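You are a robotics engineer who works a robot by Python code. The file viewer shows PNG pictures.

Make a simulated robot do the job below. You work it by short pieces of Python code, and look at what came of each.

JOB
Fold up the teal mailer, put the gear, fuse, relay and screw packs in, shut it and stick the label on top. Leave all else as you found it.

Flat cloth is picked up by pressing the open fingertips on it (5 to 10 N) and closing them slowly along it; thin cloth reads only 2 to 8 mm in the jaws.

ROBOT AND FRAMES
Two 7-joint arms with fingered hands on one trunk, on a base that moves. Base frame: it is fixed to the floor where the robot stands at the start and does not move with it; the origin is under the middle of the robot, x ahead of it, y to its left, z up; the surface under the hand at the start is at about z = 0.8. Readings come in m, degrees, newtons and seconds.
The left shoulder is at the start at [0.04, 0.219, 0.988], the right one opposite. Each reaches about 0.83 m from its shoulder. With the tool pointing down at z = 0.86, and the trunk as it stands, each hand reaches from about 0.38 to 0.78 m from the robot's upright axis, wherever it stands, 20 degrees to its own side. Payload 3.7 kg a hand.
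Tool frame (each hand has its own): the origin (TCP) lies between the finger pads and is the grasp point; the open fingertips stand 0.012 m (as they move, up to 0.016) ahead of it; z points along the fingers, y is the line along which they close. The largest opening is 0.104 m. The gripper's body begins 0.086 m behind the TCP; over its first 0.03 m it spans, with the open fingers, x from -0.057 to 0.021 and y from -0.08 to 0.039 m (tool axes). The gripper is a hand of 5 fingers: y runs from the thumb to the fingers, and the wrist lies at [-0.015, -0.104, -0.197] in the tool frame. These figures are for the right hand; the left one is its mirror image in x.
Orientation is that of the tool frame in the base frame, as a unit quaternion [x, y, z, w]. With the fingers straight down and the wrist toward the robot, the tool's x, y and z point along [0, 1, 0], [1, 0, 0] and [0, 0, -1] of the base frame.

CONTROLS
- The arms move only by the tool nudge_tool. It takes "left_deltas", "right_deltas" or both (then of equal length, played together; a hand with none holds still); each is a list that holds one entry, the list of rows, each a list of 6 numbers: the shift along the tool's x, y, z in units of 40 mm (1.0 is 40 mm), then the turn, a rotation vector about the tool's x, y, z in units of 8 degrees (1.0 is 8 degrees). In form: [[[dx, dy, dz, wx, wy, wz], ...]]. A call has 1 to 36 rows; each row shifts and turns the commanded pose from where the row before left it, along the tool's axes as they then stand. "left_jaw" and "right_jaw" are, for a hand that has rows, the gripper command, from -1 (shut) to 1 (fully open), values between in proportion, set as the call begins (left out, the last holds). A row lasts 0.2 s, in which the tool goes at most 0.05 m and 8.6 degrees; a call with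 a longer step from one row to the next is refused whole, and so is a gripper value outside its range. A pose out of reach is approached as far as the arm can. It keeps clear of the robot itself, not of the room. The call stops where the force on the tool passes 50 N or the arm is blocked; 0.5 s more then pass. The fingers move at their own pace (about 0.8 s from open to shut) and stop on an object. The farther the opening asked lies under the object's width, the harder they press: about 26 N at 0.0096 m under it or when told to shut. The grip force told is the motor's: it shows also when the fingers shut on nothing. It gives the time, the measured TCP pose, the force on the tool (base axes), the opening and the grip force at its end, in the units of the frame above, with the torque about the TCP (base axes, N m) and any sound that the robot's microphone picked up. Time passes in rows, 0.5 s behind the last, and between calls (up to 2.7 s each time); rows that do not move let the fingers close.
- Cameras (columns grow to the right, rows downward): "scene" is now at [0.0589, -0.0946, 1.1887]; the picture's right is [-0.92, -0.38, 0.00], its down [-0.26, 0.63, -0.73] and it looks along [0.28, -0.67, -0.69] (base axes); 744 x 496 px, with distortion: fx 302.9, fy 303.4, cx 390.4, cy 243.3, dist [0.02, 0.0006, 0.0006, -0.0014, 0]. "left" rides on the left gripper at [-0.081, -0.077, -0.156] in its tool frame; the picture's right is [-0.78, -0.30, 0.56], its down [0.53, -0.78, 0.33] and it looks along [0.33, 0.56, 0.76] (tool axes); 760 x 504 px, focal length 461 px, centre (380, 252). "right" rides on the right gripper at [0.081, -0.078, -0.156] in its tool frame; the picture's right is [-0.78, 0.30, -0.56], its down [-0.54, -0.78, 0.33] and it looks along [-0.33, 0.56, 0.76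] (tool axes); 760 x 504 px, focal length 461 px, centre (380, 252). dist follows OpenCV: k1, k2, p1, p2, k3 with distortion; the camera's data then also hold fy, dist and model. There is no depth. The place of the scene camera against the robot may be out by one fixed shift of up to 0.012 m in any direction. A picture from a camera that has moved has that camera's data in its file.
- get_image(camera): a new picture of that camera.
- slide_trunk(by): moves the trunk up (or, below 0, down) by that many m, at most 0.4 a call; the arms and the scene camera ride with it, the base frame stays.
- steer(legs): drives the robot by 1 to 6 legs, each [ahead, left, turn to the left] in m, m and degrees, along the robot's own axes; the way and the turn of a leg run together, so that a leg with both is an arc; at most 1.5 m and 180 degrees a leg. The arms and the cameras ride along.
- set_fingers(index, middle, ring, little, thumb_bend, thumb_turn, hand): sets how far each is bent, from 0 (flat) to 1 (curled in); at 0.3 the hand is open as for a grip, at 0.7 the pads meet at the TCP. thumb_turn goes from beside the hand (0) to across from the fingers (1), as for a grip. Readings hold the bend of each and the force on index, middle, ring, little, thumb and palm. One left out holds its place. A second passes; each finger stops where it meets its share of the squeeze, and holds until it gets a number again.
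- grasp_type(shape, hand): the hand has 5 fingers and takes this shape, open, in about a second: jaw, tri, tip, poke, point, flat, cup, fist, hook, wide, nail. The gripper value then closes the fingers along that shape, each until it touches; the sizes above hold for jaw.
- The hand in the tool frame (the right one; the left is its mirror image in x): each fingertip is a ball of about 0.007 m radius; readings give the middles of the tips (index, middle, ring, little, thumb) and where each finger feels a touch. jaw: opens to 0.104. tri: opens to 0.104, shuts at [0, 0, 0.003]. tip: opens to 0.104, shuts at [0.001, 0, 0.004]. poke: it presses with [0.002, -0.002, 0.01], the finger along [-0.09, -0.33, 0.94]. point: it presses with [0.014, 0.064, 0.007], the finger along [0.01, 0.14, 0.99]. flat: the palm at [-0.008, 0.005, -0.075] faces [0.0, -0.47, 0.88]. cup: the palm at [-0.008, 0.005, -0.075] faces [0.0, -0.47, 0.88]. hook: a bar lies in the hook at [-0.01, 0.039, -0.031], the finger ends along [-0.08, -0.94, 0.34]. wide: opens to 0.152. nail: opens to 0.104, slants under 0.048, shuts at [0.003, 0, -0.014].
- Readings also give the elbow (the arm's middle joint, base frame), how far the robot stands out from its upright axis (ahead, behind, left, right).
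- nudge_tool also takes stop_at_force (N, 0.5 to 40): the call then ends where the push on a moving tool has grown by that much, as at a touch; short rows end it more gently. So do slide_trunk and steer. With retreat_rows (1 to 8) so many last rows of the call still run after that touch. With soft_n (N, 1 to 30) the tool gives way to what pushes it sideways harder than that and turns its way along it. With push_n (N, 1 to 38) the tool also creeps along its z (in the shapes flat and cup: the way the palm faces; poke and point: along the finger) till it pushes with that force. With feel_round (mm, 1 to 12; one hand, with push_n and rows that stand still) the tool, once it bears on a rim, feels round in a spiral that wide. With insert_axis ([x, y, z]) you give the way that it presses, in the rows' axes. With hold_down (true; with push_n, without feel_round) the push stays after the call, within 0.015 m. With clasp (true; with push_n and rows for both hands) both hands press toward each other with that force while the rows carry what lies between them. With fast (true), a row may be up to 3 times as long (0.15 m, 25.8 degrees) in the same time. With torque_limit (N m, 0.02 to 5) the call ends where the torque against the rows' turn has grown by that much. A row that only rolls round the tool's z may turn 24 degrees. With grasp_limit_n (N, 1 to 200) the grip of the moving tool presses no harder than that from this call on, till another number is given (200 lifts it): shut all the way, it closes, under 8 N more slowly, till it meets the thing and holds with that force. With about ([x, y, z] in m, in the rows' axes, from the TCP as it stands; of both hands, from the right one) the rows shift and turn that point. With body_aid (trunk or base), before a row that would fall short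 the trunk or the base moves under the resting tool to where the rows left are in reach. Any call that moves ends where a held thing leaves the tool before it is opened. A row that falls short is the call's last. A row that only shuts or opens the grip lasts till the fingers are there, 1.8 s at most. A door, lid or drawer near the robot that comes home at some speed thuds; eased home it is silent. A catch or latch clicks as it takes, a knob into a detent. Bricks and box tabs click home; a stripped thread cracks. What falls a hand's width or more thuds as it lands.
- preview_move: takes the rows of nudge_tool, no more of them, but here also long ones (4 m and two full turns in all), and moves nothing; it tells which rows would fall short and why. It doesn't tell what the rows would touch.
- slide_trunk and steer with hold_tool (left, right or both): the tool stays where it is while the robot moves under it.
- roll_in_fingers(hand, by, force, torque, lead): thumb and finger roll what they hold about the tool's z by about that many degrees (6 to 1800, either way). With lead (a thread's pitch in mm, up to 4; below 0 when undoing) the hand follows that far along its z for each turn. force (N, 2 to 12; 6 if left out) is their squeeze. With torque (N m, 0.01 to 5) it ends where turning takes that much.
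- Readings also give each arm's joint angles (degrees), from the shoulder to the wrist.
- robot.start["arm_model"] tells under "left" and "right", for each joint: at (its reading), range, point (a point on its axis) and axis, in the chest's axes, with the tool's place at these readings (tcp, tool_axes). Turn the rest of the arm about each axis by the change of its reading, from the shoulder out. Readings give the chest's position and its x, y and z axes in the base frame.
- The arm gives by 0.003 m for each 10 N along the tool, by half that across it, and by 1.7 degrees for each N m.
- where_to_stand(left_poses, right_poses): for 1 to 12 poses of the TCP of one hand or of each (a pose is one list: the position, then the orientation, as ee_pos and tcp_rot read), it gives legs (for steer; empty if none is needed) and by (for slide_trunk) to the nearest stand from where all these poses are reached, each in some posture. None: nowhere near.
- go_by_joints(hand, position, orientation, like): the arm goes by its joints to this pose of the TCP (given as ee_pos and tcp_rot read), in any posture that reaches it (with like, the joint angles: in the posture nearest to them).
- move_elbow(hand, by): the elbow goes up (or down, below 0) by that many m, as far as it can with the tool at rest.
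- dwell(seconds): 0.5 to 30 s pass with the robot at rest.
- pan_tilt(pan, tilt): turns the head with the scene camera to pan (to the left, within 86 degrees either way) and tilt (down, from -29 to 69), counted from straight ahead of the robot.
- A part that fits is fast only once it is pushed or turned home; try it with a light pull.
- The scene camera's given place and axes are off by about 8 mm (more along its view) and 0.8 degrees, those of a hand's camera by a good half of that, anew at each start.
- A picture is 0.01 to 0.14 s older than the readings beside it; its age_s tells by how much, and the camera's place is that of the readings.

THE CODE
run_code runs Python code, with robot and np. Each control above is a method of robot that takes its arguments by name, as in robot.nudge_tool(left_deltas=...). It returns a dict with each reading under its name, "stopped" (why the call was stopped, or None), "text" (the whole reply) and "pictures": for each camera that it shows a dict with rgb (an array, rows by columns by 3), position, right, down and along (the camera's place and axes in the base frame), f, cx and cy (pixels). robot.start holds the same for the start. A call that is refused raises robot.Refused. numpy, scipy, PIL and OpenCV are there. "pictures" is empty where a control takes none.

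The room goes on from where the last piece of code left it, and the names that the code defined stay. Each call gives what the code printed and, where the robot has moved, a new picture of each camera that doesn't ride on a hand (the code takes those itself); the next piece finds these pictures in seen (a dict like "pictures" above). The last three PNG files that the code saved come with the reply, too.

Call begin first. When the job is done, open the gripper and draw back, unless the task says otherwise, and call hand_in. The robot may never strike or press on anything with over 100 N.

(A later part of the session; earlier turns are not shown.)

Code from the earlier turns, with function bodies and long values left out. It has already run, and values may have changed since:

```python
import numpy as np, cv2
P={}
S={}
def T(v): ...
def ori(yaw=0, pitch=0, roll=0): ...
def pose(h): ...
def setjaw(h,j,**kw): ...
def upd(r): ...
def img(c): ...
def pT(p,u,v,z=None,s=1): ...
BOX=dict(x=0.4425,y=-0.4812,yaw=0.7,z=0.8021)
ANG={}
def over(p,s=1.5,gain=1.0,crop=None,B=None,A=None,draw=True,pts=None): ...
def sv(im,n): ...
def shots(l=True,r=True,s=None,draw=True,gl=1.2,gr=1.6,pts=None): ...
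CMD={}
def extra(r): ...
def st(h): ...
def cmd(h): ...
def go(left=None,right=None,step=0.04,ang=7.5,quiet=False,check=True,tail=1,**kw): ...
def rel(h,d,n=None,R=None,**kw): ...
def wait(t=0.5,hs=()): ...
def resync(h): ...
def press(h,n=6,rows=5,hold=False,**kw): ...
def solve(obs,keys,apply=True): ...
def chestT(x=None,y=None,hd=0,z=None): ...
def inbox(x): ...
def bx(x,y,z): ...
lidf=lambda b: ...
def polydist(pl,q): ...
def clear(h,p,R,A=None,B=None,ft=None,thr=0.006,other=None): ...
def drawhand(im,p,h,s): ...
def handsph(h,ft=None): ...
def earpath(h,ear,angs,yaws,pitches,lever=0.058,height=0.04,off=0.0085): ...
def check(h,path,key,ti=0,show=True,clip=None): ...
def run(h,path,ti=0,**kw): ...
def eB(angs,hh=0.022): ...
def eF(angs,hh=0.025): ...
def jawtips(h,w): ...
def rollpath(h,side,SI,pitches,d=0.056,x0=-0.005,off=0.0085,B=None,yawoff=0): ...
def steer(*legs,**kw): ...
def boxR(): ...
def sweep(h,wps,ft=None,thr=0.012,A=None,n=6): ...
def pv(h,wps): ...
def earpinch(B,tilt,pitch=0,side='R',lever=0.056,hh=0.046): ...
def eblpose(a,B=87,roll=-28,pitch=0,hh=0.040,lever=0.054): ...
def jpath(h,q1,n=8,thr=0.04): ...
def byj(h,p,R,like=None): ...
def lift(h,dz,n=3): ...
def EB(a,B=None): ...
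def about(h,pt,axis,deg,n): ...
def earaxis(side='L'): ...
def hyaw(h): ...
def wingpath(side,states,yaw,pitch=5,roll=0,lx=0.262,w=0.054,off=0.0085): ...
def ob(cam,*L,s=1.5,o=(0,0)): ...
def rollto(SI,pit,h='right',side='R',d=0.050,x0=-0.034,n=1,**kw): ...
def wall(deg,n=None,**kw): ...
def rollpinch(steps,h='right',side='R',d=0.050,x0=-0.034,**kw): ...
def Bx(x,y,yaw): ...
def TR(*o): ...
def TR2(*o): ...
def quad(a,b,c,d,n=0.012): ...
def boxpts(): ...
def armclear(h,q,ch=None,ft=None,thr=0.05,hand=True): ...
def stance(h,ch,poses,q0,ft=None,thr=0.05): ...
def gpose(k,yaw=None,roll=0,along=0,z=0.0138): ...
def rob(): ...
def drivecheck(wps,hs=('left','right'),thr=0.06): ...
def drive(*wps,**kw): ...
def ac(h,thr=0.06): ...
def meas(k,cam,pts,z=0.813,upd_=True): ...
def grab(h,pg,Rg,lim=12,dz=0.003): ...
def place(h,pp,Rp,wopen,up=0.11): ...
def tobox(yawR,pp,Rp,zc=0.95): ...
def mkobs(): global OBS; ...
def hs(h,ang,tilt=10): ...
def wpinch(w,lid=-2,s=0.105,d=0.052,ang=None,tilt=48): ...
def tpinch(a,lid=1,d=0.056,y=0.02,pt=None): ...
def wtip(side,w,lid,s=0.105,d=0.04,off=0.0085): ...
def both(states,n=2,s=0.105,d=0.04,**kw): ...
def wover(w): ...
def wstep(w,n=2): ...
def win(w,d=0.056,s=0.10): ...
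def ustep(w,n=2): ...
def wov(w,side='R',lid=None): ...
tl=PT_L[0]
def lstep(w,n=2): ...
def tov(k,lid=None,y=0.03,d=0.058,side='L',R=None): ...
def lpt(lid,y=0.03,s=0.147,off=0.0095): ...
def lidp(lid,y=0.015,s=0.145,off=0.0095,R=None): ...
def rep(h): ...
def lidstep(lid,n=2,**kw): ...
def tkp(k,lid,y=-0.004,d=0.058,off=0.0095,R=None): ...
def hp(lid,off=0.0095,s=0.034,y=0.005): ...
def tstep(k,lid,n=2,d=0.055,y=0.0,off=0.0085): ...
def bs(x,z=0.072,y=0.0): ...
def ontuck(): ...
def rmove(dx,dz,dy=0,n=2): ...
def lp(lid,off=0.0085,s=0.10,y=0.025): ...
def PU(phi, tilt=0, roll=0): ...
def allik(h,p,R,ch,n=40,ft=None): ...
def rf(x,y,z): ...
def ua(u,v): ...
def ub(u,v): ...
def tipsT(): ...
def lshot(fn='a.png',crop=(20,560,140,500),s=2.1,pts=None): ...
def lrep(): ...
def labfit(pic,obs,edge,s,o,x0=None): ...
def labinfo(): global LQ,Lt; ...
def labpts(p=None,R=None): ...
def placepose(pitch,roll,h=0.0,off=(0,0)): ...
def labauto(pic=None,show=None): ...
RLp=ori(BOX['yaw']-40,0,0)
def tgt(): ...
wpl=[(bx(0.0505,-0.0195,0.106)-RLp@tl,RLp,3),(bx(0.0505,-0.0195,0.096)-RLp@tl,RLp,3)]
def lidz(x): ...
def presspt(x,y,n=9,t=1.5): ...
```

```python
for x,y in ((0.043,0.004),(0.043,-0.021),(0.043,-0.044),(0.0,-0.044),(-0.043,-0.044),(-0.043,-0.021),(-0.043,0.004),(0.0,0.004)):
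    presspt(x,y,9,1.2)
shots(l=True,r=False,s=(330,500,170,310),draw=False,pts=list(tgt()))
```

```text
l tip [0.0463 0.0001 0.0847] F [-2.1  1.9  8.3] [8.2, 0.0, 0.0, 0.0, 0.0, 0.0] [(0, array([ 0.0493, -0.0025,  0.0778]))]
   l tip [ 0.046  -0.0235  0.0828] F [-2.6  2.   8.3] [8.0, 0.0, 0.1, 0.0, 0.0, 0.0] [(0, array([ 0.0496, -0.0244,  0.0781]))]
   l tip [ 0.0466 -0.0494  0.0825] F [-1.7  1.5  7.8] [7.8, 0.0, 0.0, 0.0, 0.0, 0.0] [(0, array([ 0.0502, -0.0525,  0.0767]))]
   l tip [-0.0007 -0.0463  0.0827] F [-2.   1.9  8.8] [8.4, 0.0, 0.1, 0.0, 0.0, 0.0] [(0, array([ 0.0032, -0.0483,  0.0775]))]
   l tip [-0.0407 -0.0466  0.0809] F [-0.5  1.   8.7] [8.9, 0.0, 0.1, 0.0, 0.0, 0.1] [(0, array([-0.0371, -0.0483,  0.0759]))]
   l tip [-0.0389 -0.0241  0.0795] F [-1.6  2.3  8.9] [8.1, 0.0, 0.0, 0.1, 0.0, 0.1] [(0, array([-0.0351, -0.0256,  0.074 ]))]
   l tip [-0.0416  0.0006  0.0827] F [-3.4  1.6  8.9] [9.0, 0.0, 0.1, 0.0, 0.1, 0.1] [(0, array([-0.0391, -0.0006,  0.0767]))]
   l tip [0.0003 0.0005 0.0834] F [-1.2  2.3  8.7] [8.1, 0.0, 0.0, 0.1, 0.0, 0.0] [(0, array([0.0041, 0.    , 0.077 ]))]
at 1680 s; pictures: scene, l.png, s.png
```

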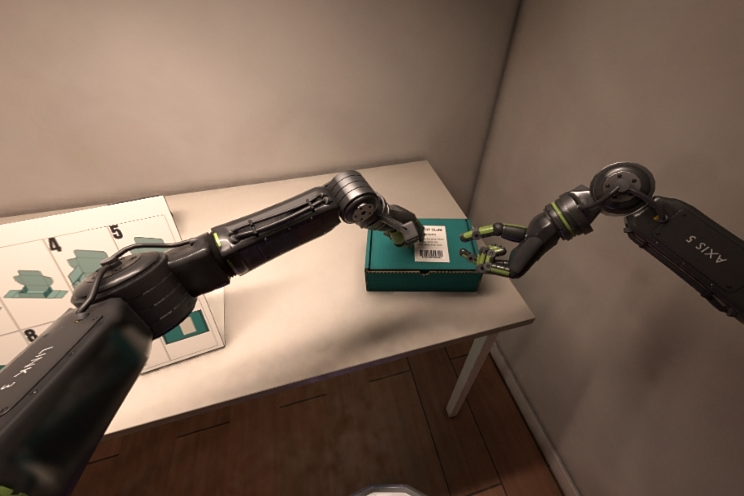

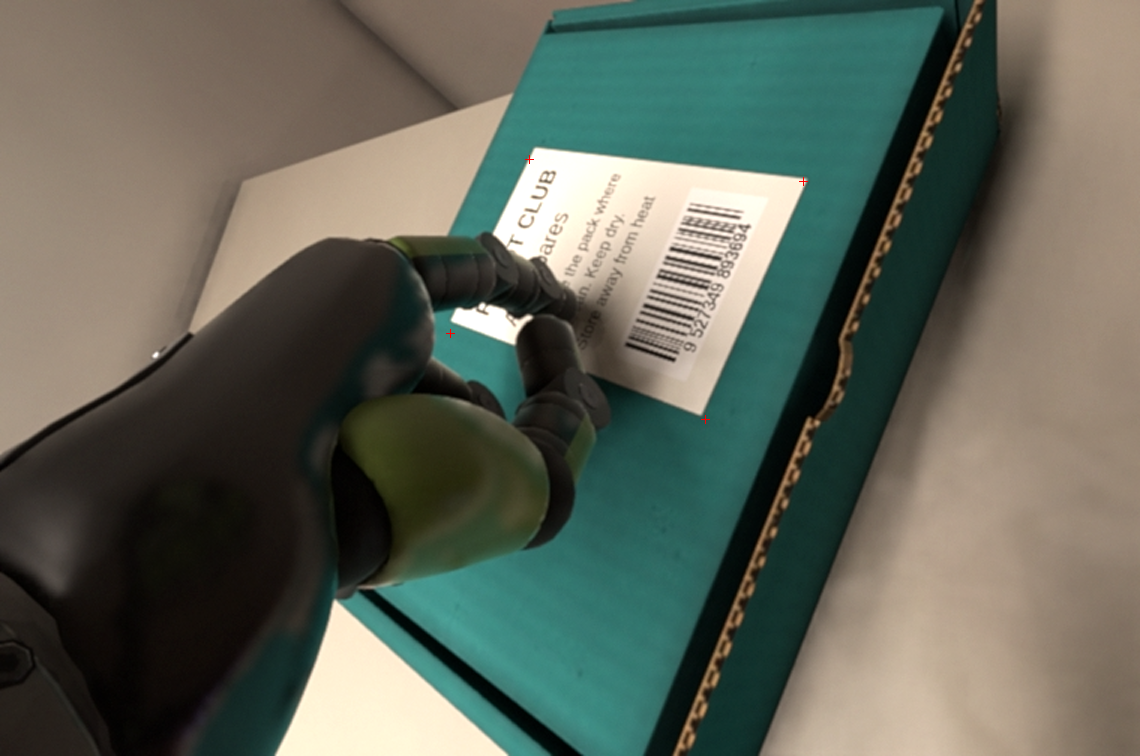

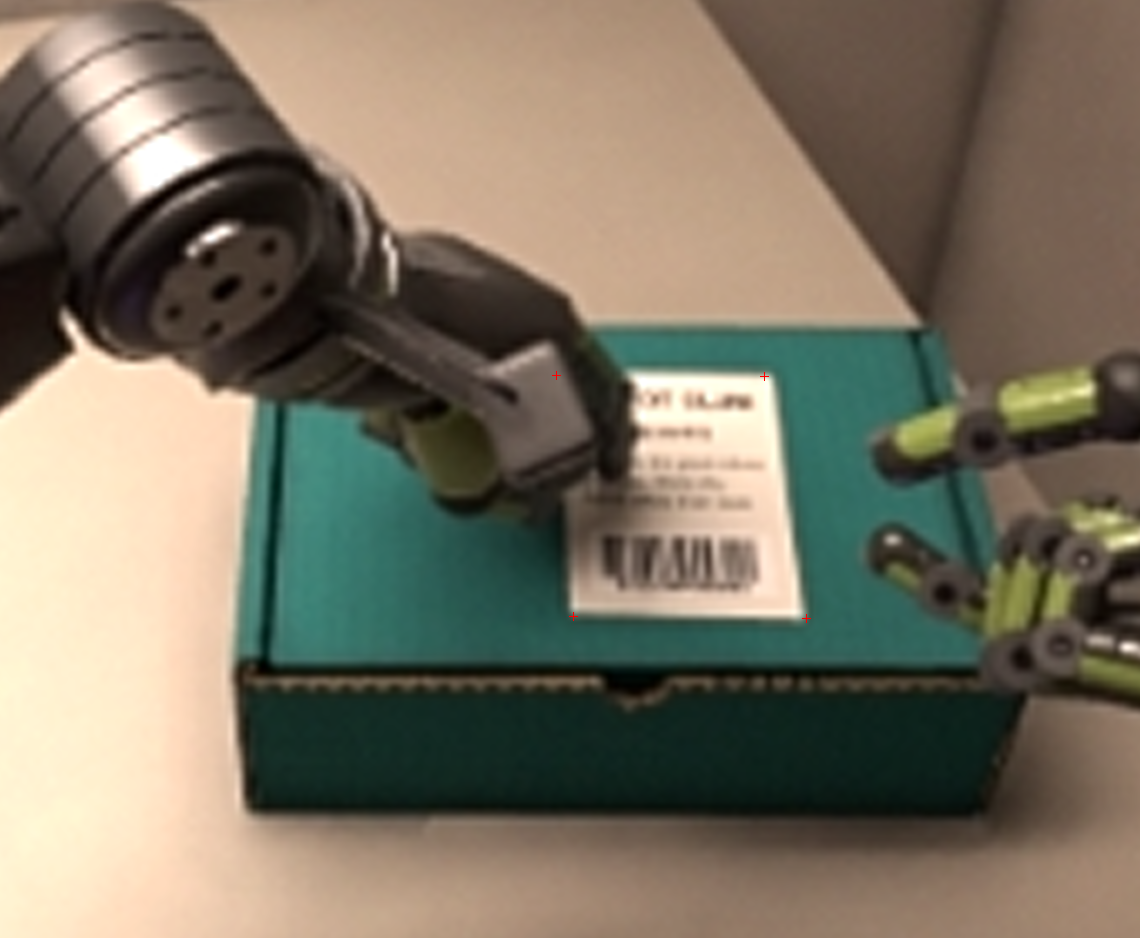

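```python
presspt(0.0,-0.019,14,2.0)
def labon(pic,cs):
    return [np.round(inbox(pT(pic,u,v,z=BOX['z']+z,s=1.5))[:2],4) for u,v,z in cs]
s0=img('scene')
go(left=[(bx(0.04,-0.03,lidz(0.04)+0.012)-RLp@tl,RLp),(bx(0.04,-0.03,lidz(0.04)+0.002)-RLp@tl,RLp,2)],quiet=True)
press('left',4,rows=5);resync('left');rep('left')
P['a']=img('left')
r=go(left=[(pose('left')[0]+boxR()@np.array([0,0.010,0]),RLp,6)],push_n=4,quiet=True);rep('left')
P['b']=img('left')
lift('left',0.02,2)
sv(over(P['a'],gain=1.1,draw=False,pts=list(tgt())),'a.png');sv(over(P['b'],gain=1.1,draw=False,pts=list(tgt())),'b.png')
```

```text
l tip [ 0.0019 -0.0232  0.0832] F [-2.1  5.3 13.7] [13.7, 0.1, 0.0, 0.0, 0.0, 0.0] [(0, array([ 0.0071, -0.0259,  0.0782]))]
L p[ 0.4597 -0.5329  0.8852] z[ 0.   -0.01 -1.  ] y[ 0.58 -0.81  0.01] F[-0.9  1.9  3.8] w0.0001 ff[3.7, 0.0, 0.0, 0.0, 0.0, 0.0] el[ 0.26 -0.18  1.07] q[71, 8, -72, 61, 59, -56, 12]
     touch [(0, array([-0.0136,  0.0639,  0.0053]), array([ 0.486 , -0.5928,  0.8804]))]
   l tip [ 0.0409 -0.0325  0.0838] F [-0.7  2.3  2.9] [3.4, 0.0, 0.0, 0.0, 0.0, 0.0] [(0, array([ 0.0425, -0.0327,  0.0784]))]
   l tip [ 0.0417 -0.0238  0.0838] F [-0.7 -1.2  4.4] [4.5, 0.1, 0.0, 0.0, 0.1, 0.0] [(0, array([ 0.0434, -0.0254,  0.0791]))]
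L p[ 0.4605 -0.5234  0.9022] z[-0.01  0.01 -1.  ] y[ 0.59 -0.81 -0.01] F[-0.2 -0.7  0.5] w0.0001 ff[0.0, 0.0, 0.1, 0.0, 0.0, 0.1] el[ 0.27 -0.17  1.08] q[72, 9, -71, 63, 60, -60, 12]
at 1693 s; pictures: scene, a.png, b.png
```

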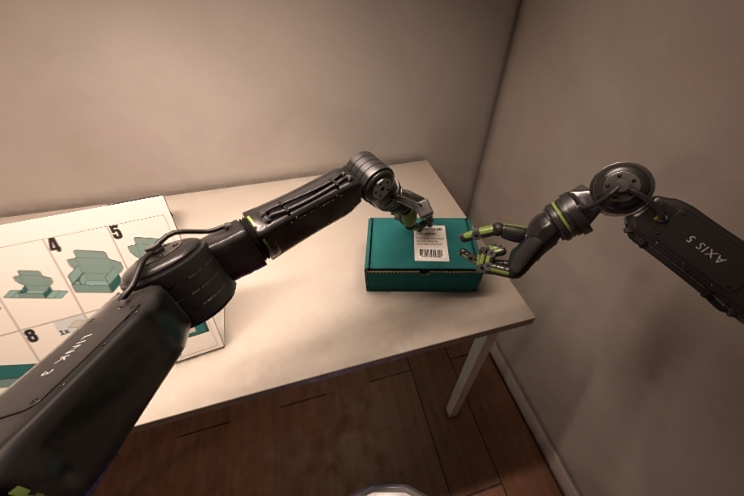

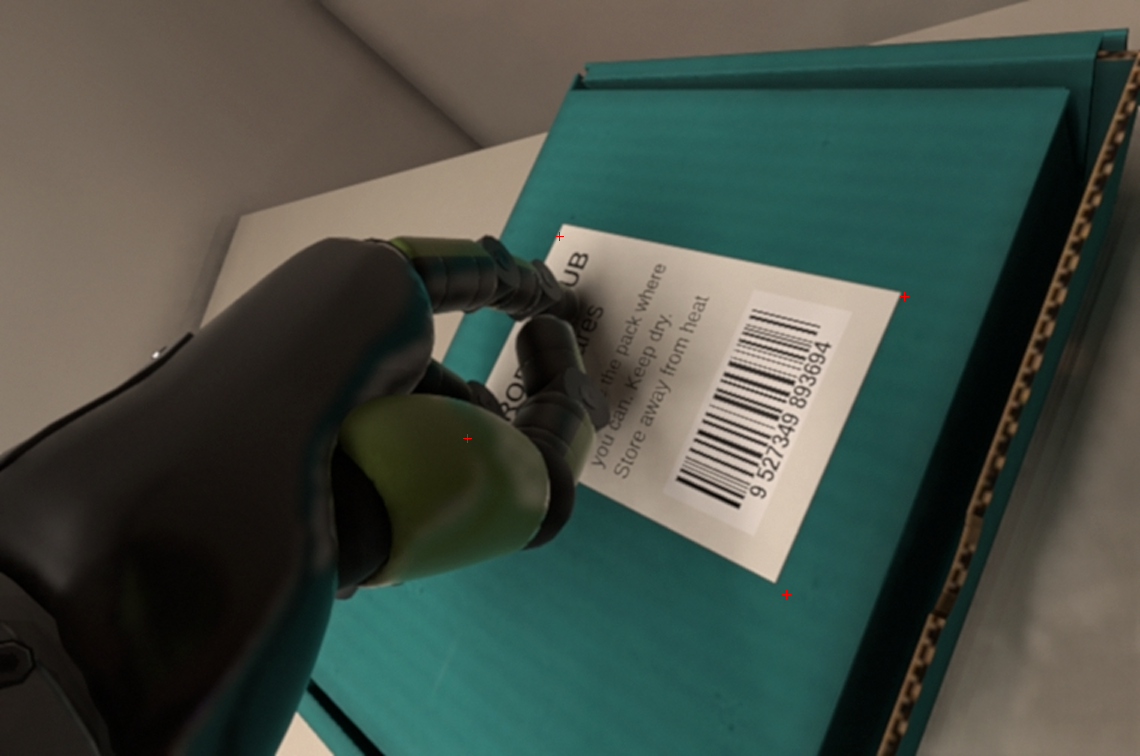

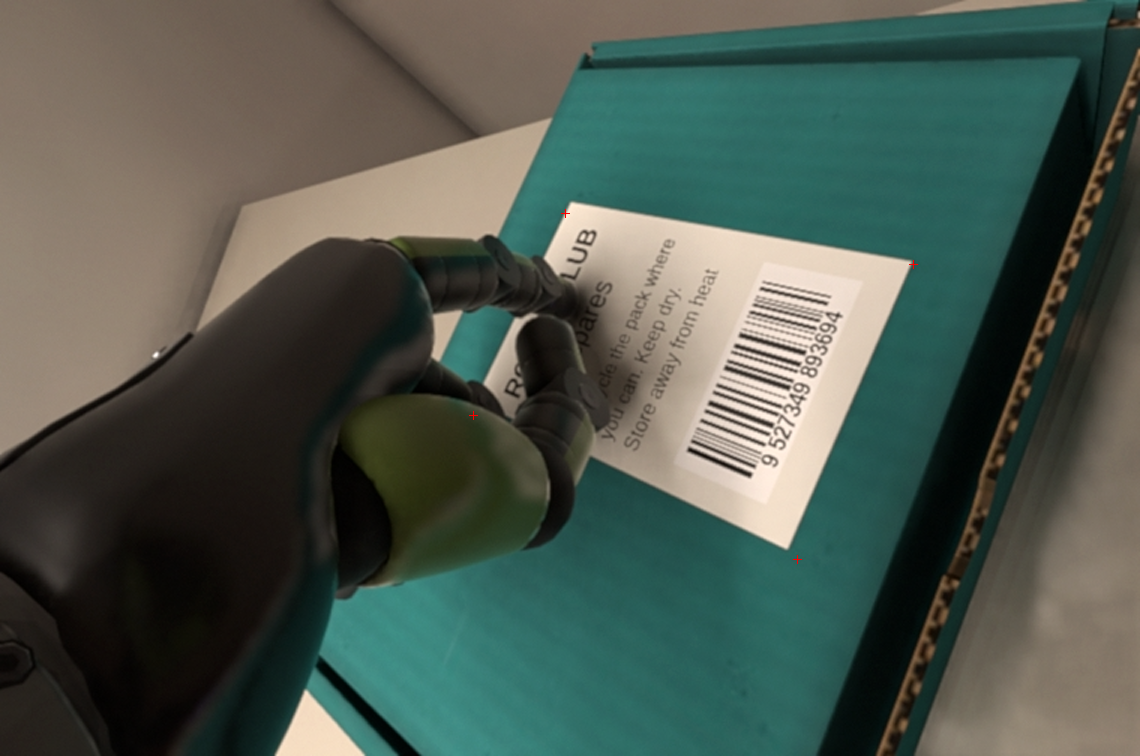

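```python
Rv=ori(BOX['yaw']-38,5,0)
go(left=[(cmd('left')[0]+[0,0,0.05],RLp),(bx(0.0,0.07,0.22)-Rv@tl,Rv)])
wait(5)
shots(l=True,r=True,s=(330,500,170,310),gr=1.2,draw=False)
```

```text
L p[ 0.4428 -0.4244  1.0166] err[ 0.2  1.6 -0.3] z[ 0.06 -0.06 -1.  ] y[ 0.61 -0.78  0.09] F[-1.   0.3 -0.2] w0.0001 ff[0.1, 0.1, 0.0, 0.0, 0.1, 0.1] el[ 0.27 -0.06  1.11] q[77, 30, -64, 91, 64, -69, 20]
at 1699 s; pictures: scene, l.png, r.png, s.png
```

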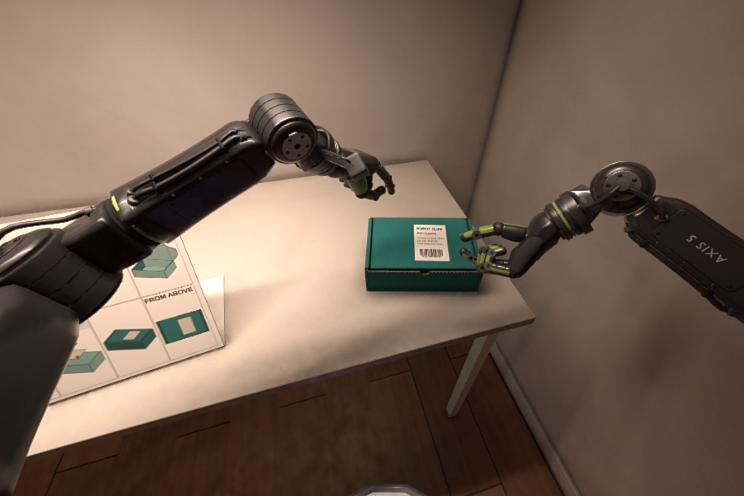

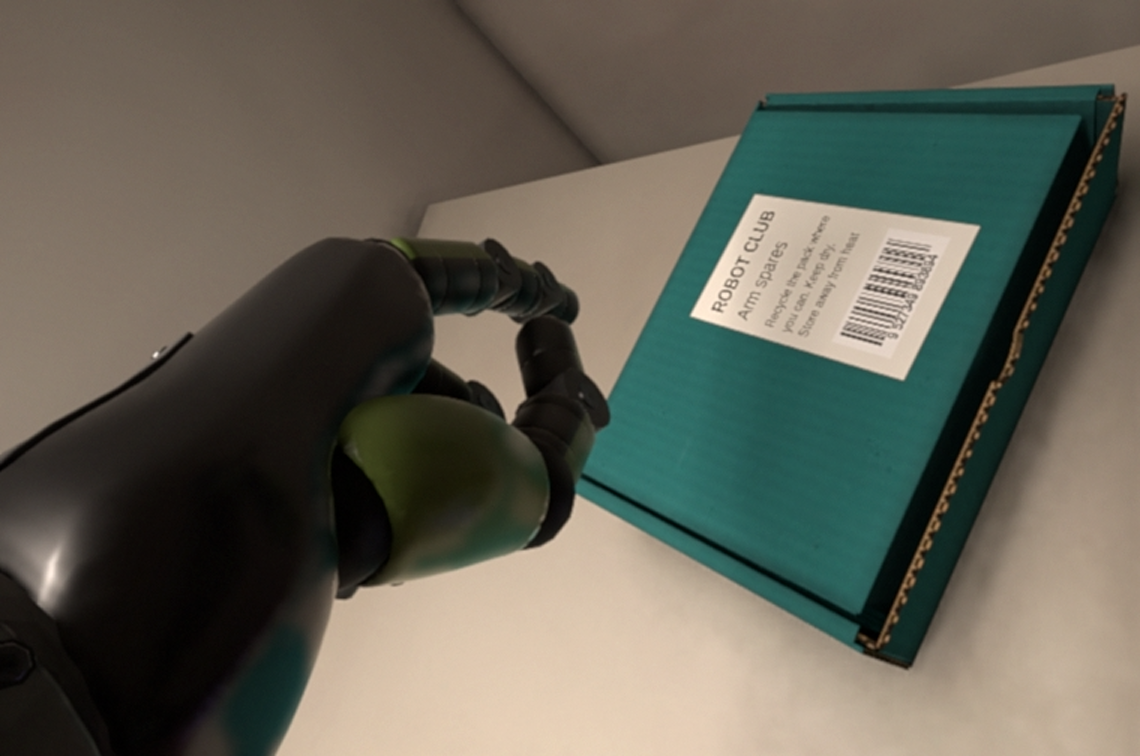

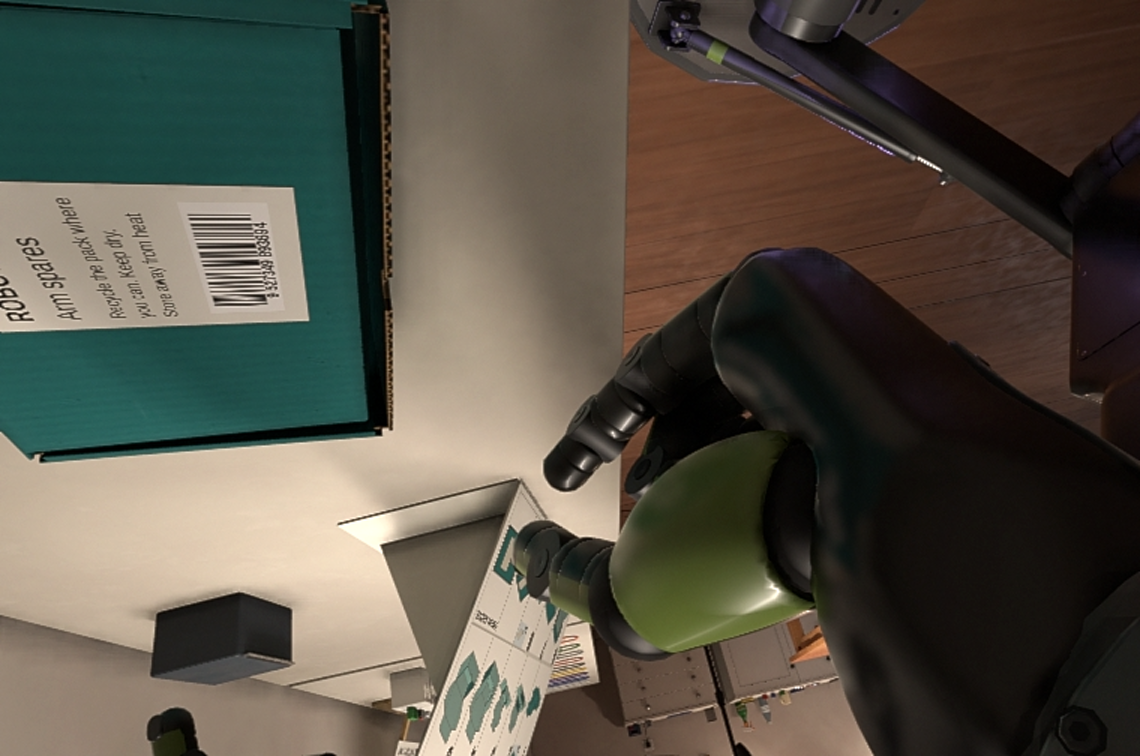

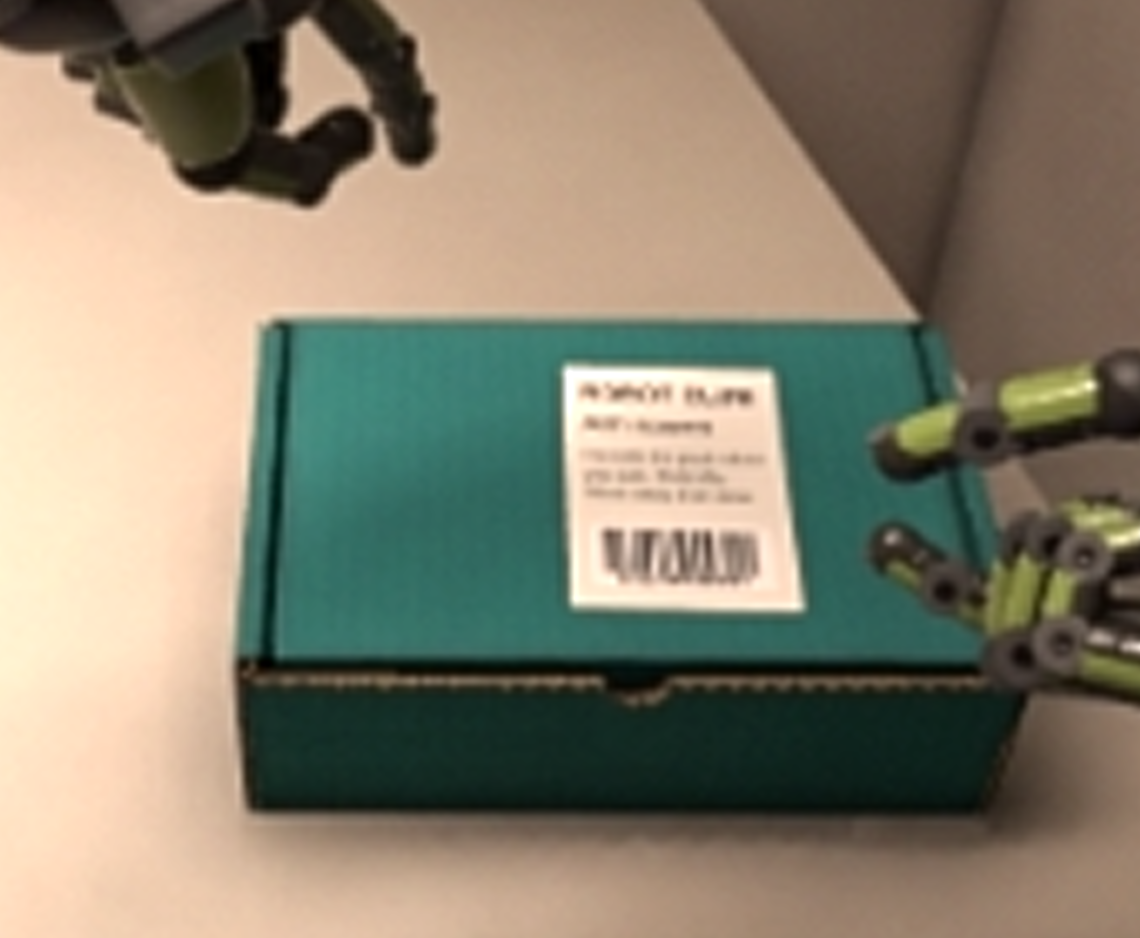

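```python
for nm,l,r in (('lid front-right',(1081,116),(339,28)),('lid front-left',(861,613),(369,421)),('wall top right',(1124,96),(387,7)),('wall top left',(877,648),(392,428)),('label near-right',(980,225),(293,187)),('label near-left',(903,380),(309,320))):
    X_,e=TR(('l',)+l,('r',)+r);print(nm,inbox(X_),e)
B0=dict(BOX);A0=dict(ANG)
solve(ob('l',(1081,116,'lid',0.32,-0.1135),(861,613,'lid',0.32,0.1135),(756,110,'lid',0.161,-0.1135),(1122,97,'F',-0.159,-0.122),(879,645,'F',-0.159,0.122),(911,666,'base',-0.082,0.125),(1112,86,'SR',-0.082,-0.204),(770,94,'SR',0.082,-0.204),(865,652,'SL',-0.082,0.204))+ob('r',(339,28,'lid',0.32,-0.1135),(369,421,'lid',0.32,0.1135),(386,9,'F',-0.159,-0.122),(391,427,'F',-0.159,0.122),(41,461,'SL',0.082,0.204),(29,455,'lid',0.161,0.1135)),['x','y','yaw','B','F','lid'])
sv(over(P['l'],s=2.8,gain=1.5,crop=(360,760,40,460)),'a.png')
```

```text
lid front-right [-0.0718 -0.1166  0.075 ] [1.5 1.5]
lid front-left [-0.0738  0.1119  0.0755] [2.2 2.2]
wall top right [-0.0843 -0.125   0.0769] [1.6 1.6]
wall top left [-0.0851  0.1205  0.0767] [3.1 3.1]
label near-right [-0.0537 -0.0594  0.0765] [1.9 1.9]
label near-left [-0.0515  0.0169  0.0758] [2.2 2.2]
{'x': 0.4554, 'y': -0.554, 'yaw': -13.8, 'B': 89.3, 'F': 86.2, 'lid': 92.2} res [ 3.9  1.3  4.7  0.7  1.8  3.   2.9  0.1  4.8  2.8  3.8  1.6  1.2  1.2
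 -1.   2.5  2.  -2.2 -1.6  2.8 -2.6  0.1 -5.2  0.9 -3.   1.9 -5.9  2.2
 -6.4 -0.3]
at 1699 s; pictures: a.png
```

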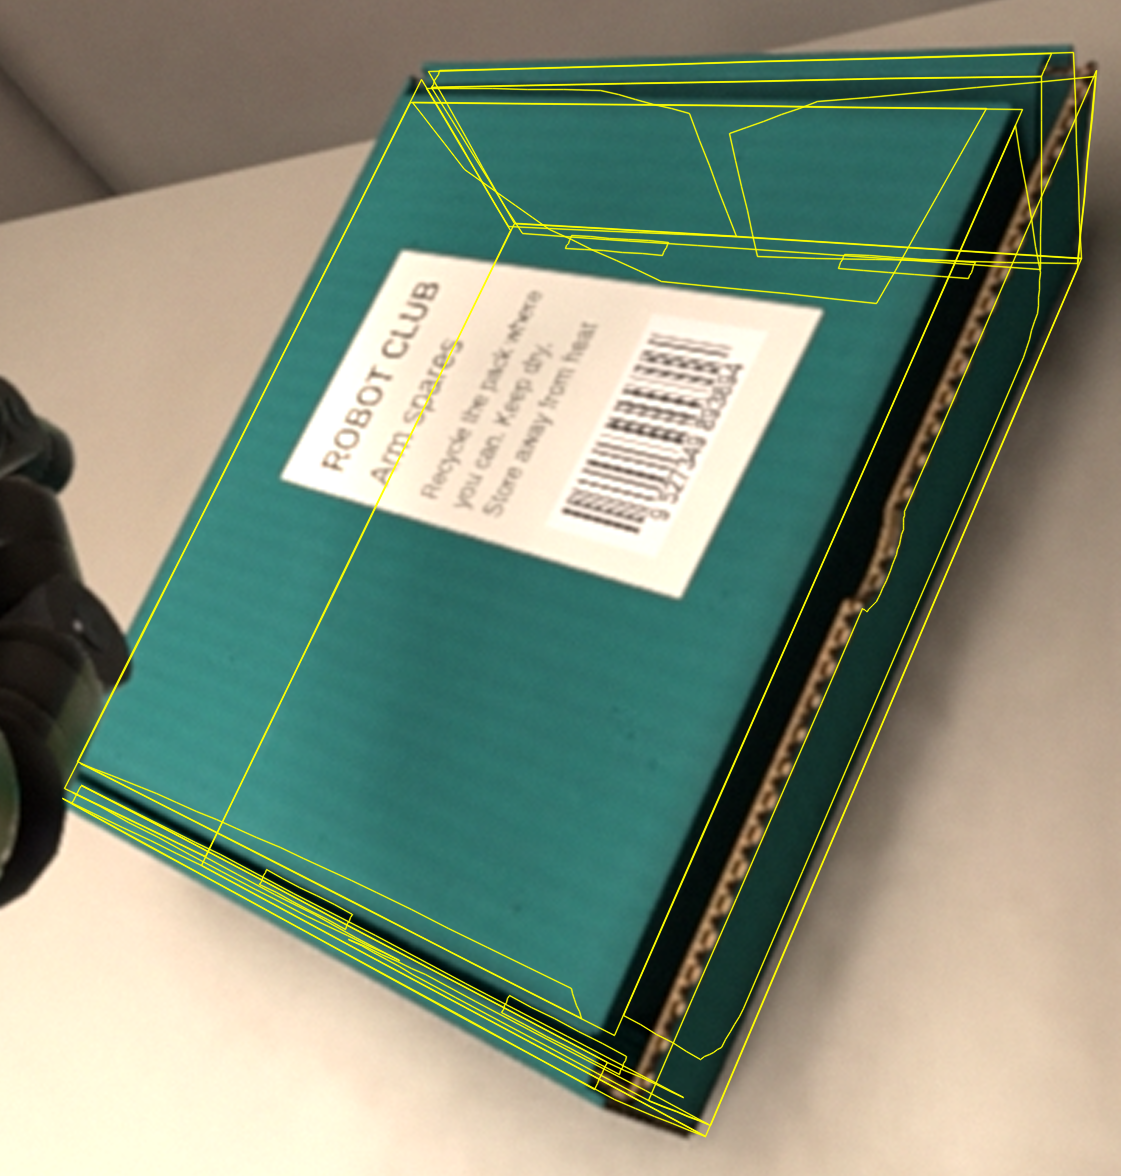

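```python
mkobs()
setjaw('right',-1,grasp_limit_n=5);wait(0.6);FT=np.array(S['right_fingertips'])
RF=PU(BOX['yaw']+42,tilt=24);tp=np.array([0.001,-0.002,0.004])
def fp(x,z=0.058,y=-0.022): return bx(x,y,z)-RF@tp,RF
wpr=[fp(-0.135,0.14,-0.04),fp(-0.125,0.062),fp(-0.108)+(3,)]
print(sweep('right',wpr,thr=0.015),clear('right',*fp(-0.092),thr=0.015),pv('right',wpr));stance('right',chestT(),wpr,S['right_joint angles'],thr=0.1)
RLv=ori(BOX['yaw']-40,-8,0)
wpl=[(bx(0.02,0.035,0.11)-RLv@tl,RLv),(bx(0.02,0.035,lidz(0.02)+0.003)-RLv@tl,RLv,3)]
print(sweep('left',wpl,thr=0.012),pv('left',wpl),clear('right',*fp(-0.092),thr=0.0,other=wpl[-1][:2]))
```

```text
{'th/F': (14, 2)} {'th/F': -2, 'f0/F': 0, 'th/lid': 10, 'th/tuck': 8, 'f0/tuck': 8} every row is in reach
  err0.000 [  61   51  -67  122 -117   73   24] sh [-0.14 -0.55  1.17] el [-0.01 -0.83  1.08] wr [ 0.18 -0.61  1.12] {'hand/box': 68, 'elbow/rwall': 96}
  err0.000 [  54   46  -72  114 -127   65   24] sh [-0.14 -0.55  1.17] el [-0.01 -0.81  1.04] wr [ 0.2  -0.6   1.04] {'hand/box': 32}
Traceback (most recent call last):
  File "code322", line 6, in <module>
    print(sweep('right',wpr,thr=0.015),clear('right',*fp(-0.092),thr=0.015),pv('right',wpr));stance('right',chestT(),wpr,S['right_joint angles'],thr=0.1)
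                                                                                             ~~~~~~^^^^^^^^^^^^^^^^^^^^^^^^^^^^^^^^^^^^^^^^^^^^^^^^^^^^^^
  File "code183", line 46, in stance
    for p,R in poses:
        ^^^
ValueError: too many values to unpack (expected 2)
at 1701 s; pictures: scene
```

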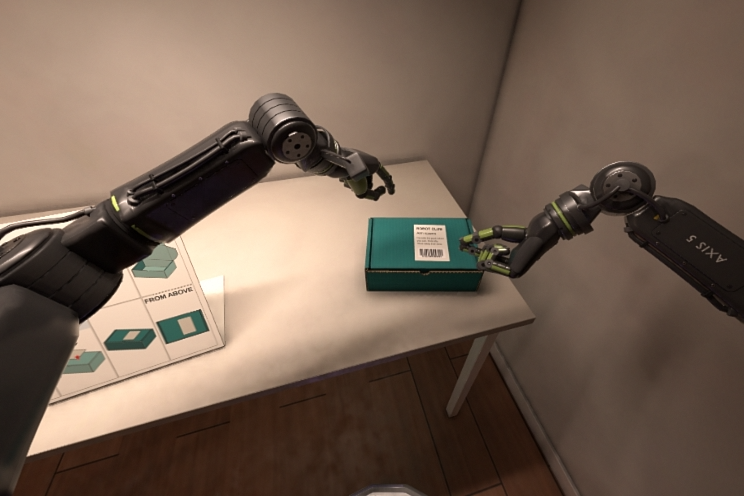

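```python
RLv=ori(BOX['yaw']-40,-8,0)
wpl=[(bx(0.02,0.035,0.11)-RLv@tl,RLv),(bx(0.02,0.035,lidz(0.02)+0.003)-RLv@tl,RLv,3)]
print(sweep('left',wpl,thr=0.012),pv('left',wpl),clear('right',*fp(-0.092),thr=0.0,other=wpl[-1][:2]))
go(right=wpr);ac('right',0.08)
go(left=wpl,quiet=True);press('left',10,rows=7,hold=True);rep('left')
for x in (-0.101,-0.097,-0.095,-0.093,-0.0915,-0.090):
    go(right=[fp(x)+(1,)],quiet=True,tail=3);f=boxR().T@T(S['right_wrist_force'])
    print(x,np.round(inbox(pose('right')[0]+pose('right')[1]@tp),4),np.round(f,1),S['right_finger forces'],S['left_finger forces'][0])
    if f[0]<-3.2: break
wait(3,['right'])
shots(l=True,r=True,s=None,gr=1.5,draw=False)
```

```text
{'f0/lid': (2, 1)} every row is in reach {'th/F': -2, 'f0/F': 0}
R p[ 0.3403 -0.552   0.8623] err[-0.5 -1.2  2.4] z[ 0.8   0.43 -0.4 ] y[-0.36 -0.19 -0.91] F[-0.9 -0.2  0.4] w0.0 ff[0.0, 0.0, 0.1, 0.0, 0.0, 0.0] el[-0.   -0.81  1.03] q[54, 44, -70, 111, -125, 65, 20]
   arm right {'hand/box': 15}
L p[ 0.459  -0.4648  0.8927] z[-0.07  0.09 -0.99] y[ 0.59 -0.8  -0.11] F[-1.8  3.3  9.7] w0.0001 ff[10.0, 0.0, 0.0, 0.0, 0.0, 0.1] el[ 0.27 -0.14  1.08] q[71, 15, -70, 67, 63, -66, 10]
     touch [(0, array([-0.0106,  0.0683,  0.0056]), array([ 0.4905, -0.5251,  0.8794]))]
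   l tip [0.0207 0.038  0.083 ] F [-2.5  2.8  9.7] [10.0, 0.0, 0.0, 0.0, 0.0, 0.1] [(0, array([0.0272, 0.0364, 0.0773]))]
-0.101 [-0.101  -0.023   0.0611] [-0.3 -0.8  0.2] [0.0, 0.0, 0.0, 0.1, 0.0, 0.0] 10.1
-0.097 [-0.0975 -0.0215  0.0605] [-0.1 -0.1 -0.2] [0.1, 0.1, 0.0, 0.1, 0.0, 0.0] 9.9
-0.095 [-0.0967 -0.0211  0.0607] [-1.5 -1.5 -0.6] [0.1, 0.0, 0.1, 0.0, 0.1, 0.0] 9.0
-0.093 [-0.0947 -0.0233  0.062 ] [-2.8 -0.8  0.9] [0.0, 0.0, 0.0, 0.0, 0.0, 0.1] 9.8
-0.0915 [-0.0922 -0.023   0.0601] [-3.  -1.2  0.1] [0.0, 0.1, 0.1, 0.1, 0.1, 0.0] 10.2
-0.09 [-0.0916 -0.0223  0.0615] [-2.9 -2.3  1.2] [0.0, 0.0, 0.1, 0.1, 0.0, 0.1] 9.4
R p[ 0.3569 -0.5551  0.8634] err[-1.4  0.1  3.5] z[ 0.8   0.44 -0.41] y[-0.36 -0.19 -0.91] F[-3.4  0.6  0.8] w0.0 ff[0.0, 0.1, 0.1, 0.0, 0.0, 0.0] el[ 0.01 -0.8   1.04] q[55, 43, -70, 106, -124, 64, 18]
at 1717 s; pictures: scene, l.png, r.png
```

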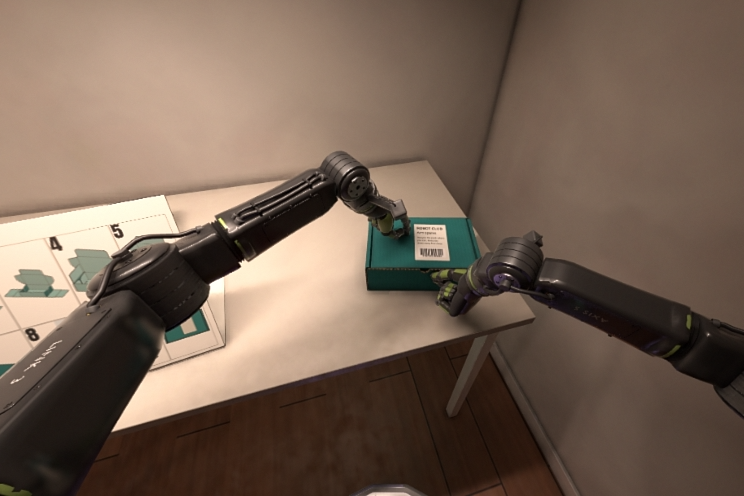

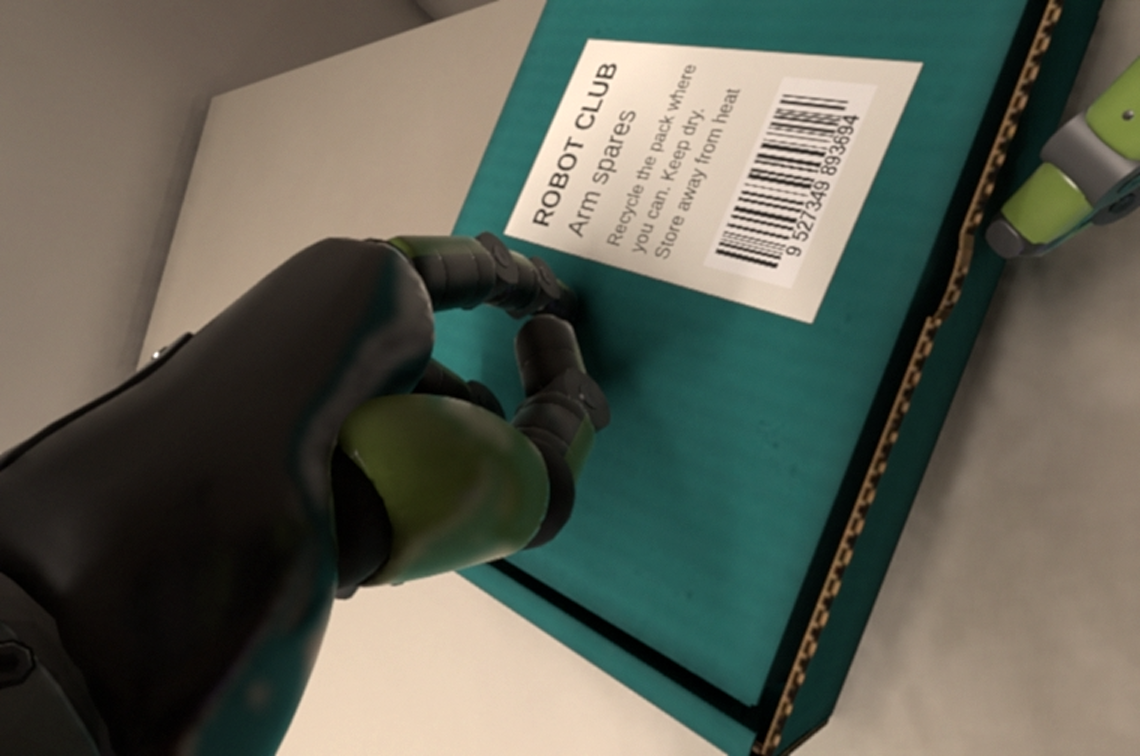

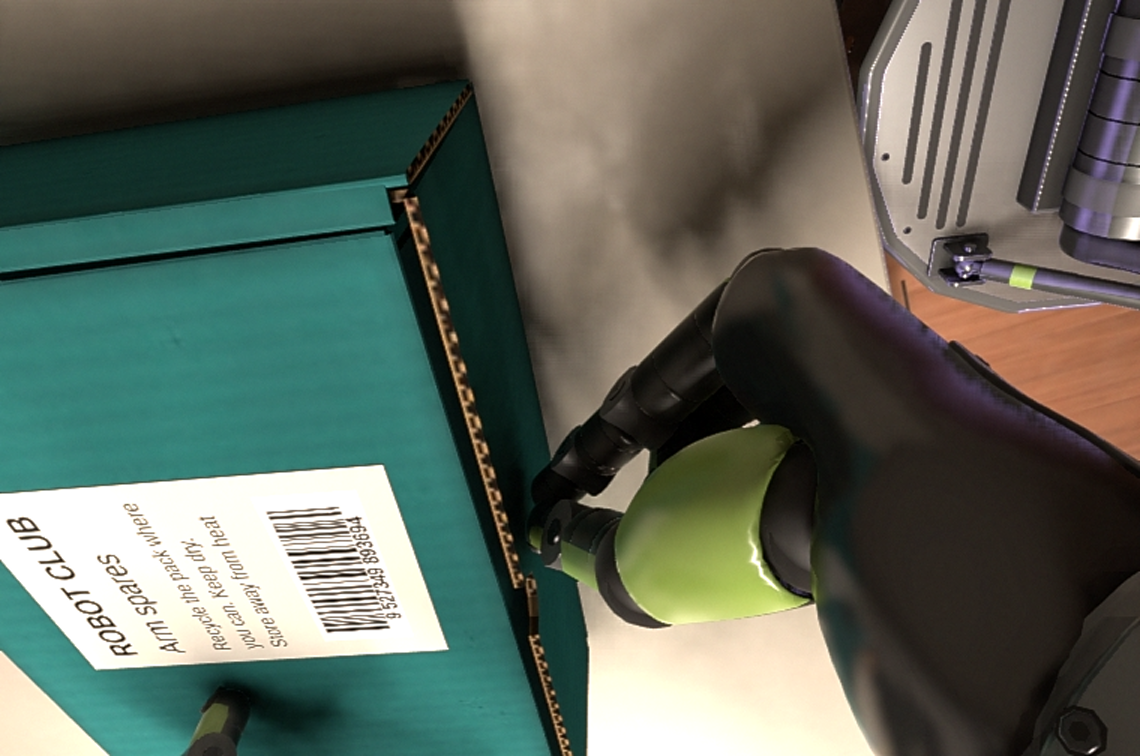

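```python
wait(10)
go(right=[fp(-0.125,0.064)+(3,),fp(-0.14,0.15,-0.04)],quiet=True);st('right')
lift('left',0.03,3)
go(left=[(cmd('left')[0]+[0,0,0.04],RLv),(bx(0.0,0.07,0.22)-Rv@tl,Rv)])
wait(8)
shots(l=True,r=True,s=(330,500,170,310),gr=1.2,draw=False)
```

```text
R p[ 0.3074 -0.5607  0.9543] err[ 1.9 -0.   2.4] z[ 0.8   0.44 -0.41] y[-0.36 -0.19 -0.91] F[0.5 0.  0.4] w0.0 ff[0.0, 0.1, 0.1, 0.1, 0.2, 0.0] el[-0.01 -0.83  1.08] q[62, 51, -65, 122, -115, 75, 24]
L p[ 0.4578 -0.4664  0.9149] z[-0.08  0.11 -0.99] y[ 0.58 -0.8  -0.14] F[-0.5  0.1  0.2] w0.0961 ff[0.0, 0.0, 0.0, 0.1, 0.0, 0.0] el[ 0.27 -0.14  1.09] q[74, 15, -69, 68, 64, -70, 9]
L p[ 0.4471 -0.4287  1.0178] err[ 2.6 -0.4  0.9] z[ 0.06 -0.06 -1.  ] y[ 0.61 -0.78  0.09] F[ 0.2 -0.8  0.3] w0.0961 ff[0.1, 0.0, 0.1, 0.0, 0.1, 0.0] el[ 0.27 -0.07  1.11] q[76, 28, -63, 90, 64, -70, 19]
at 1740 s; pictures: scene, l.png, r.png, s.png
```

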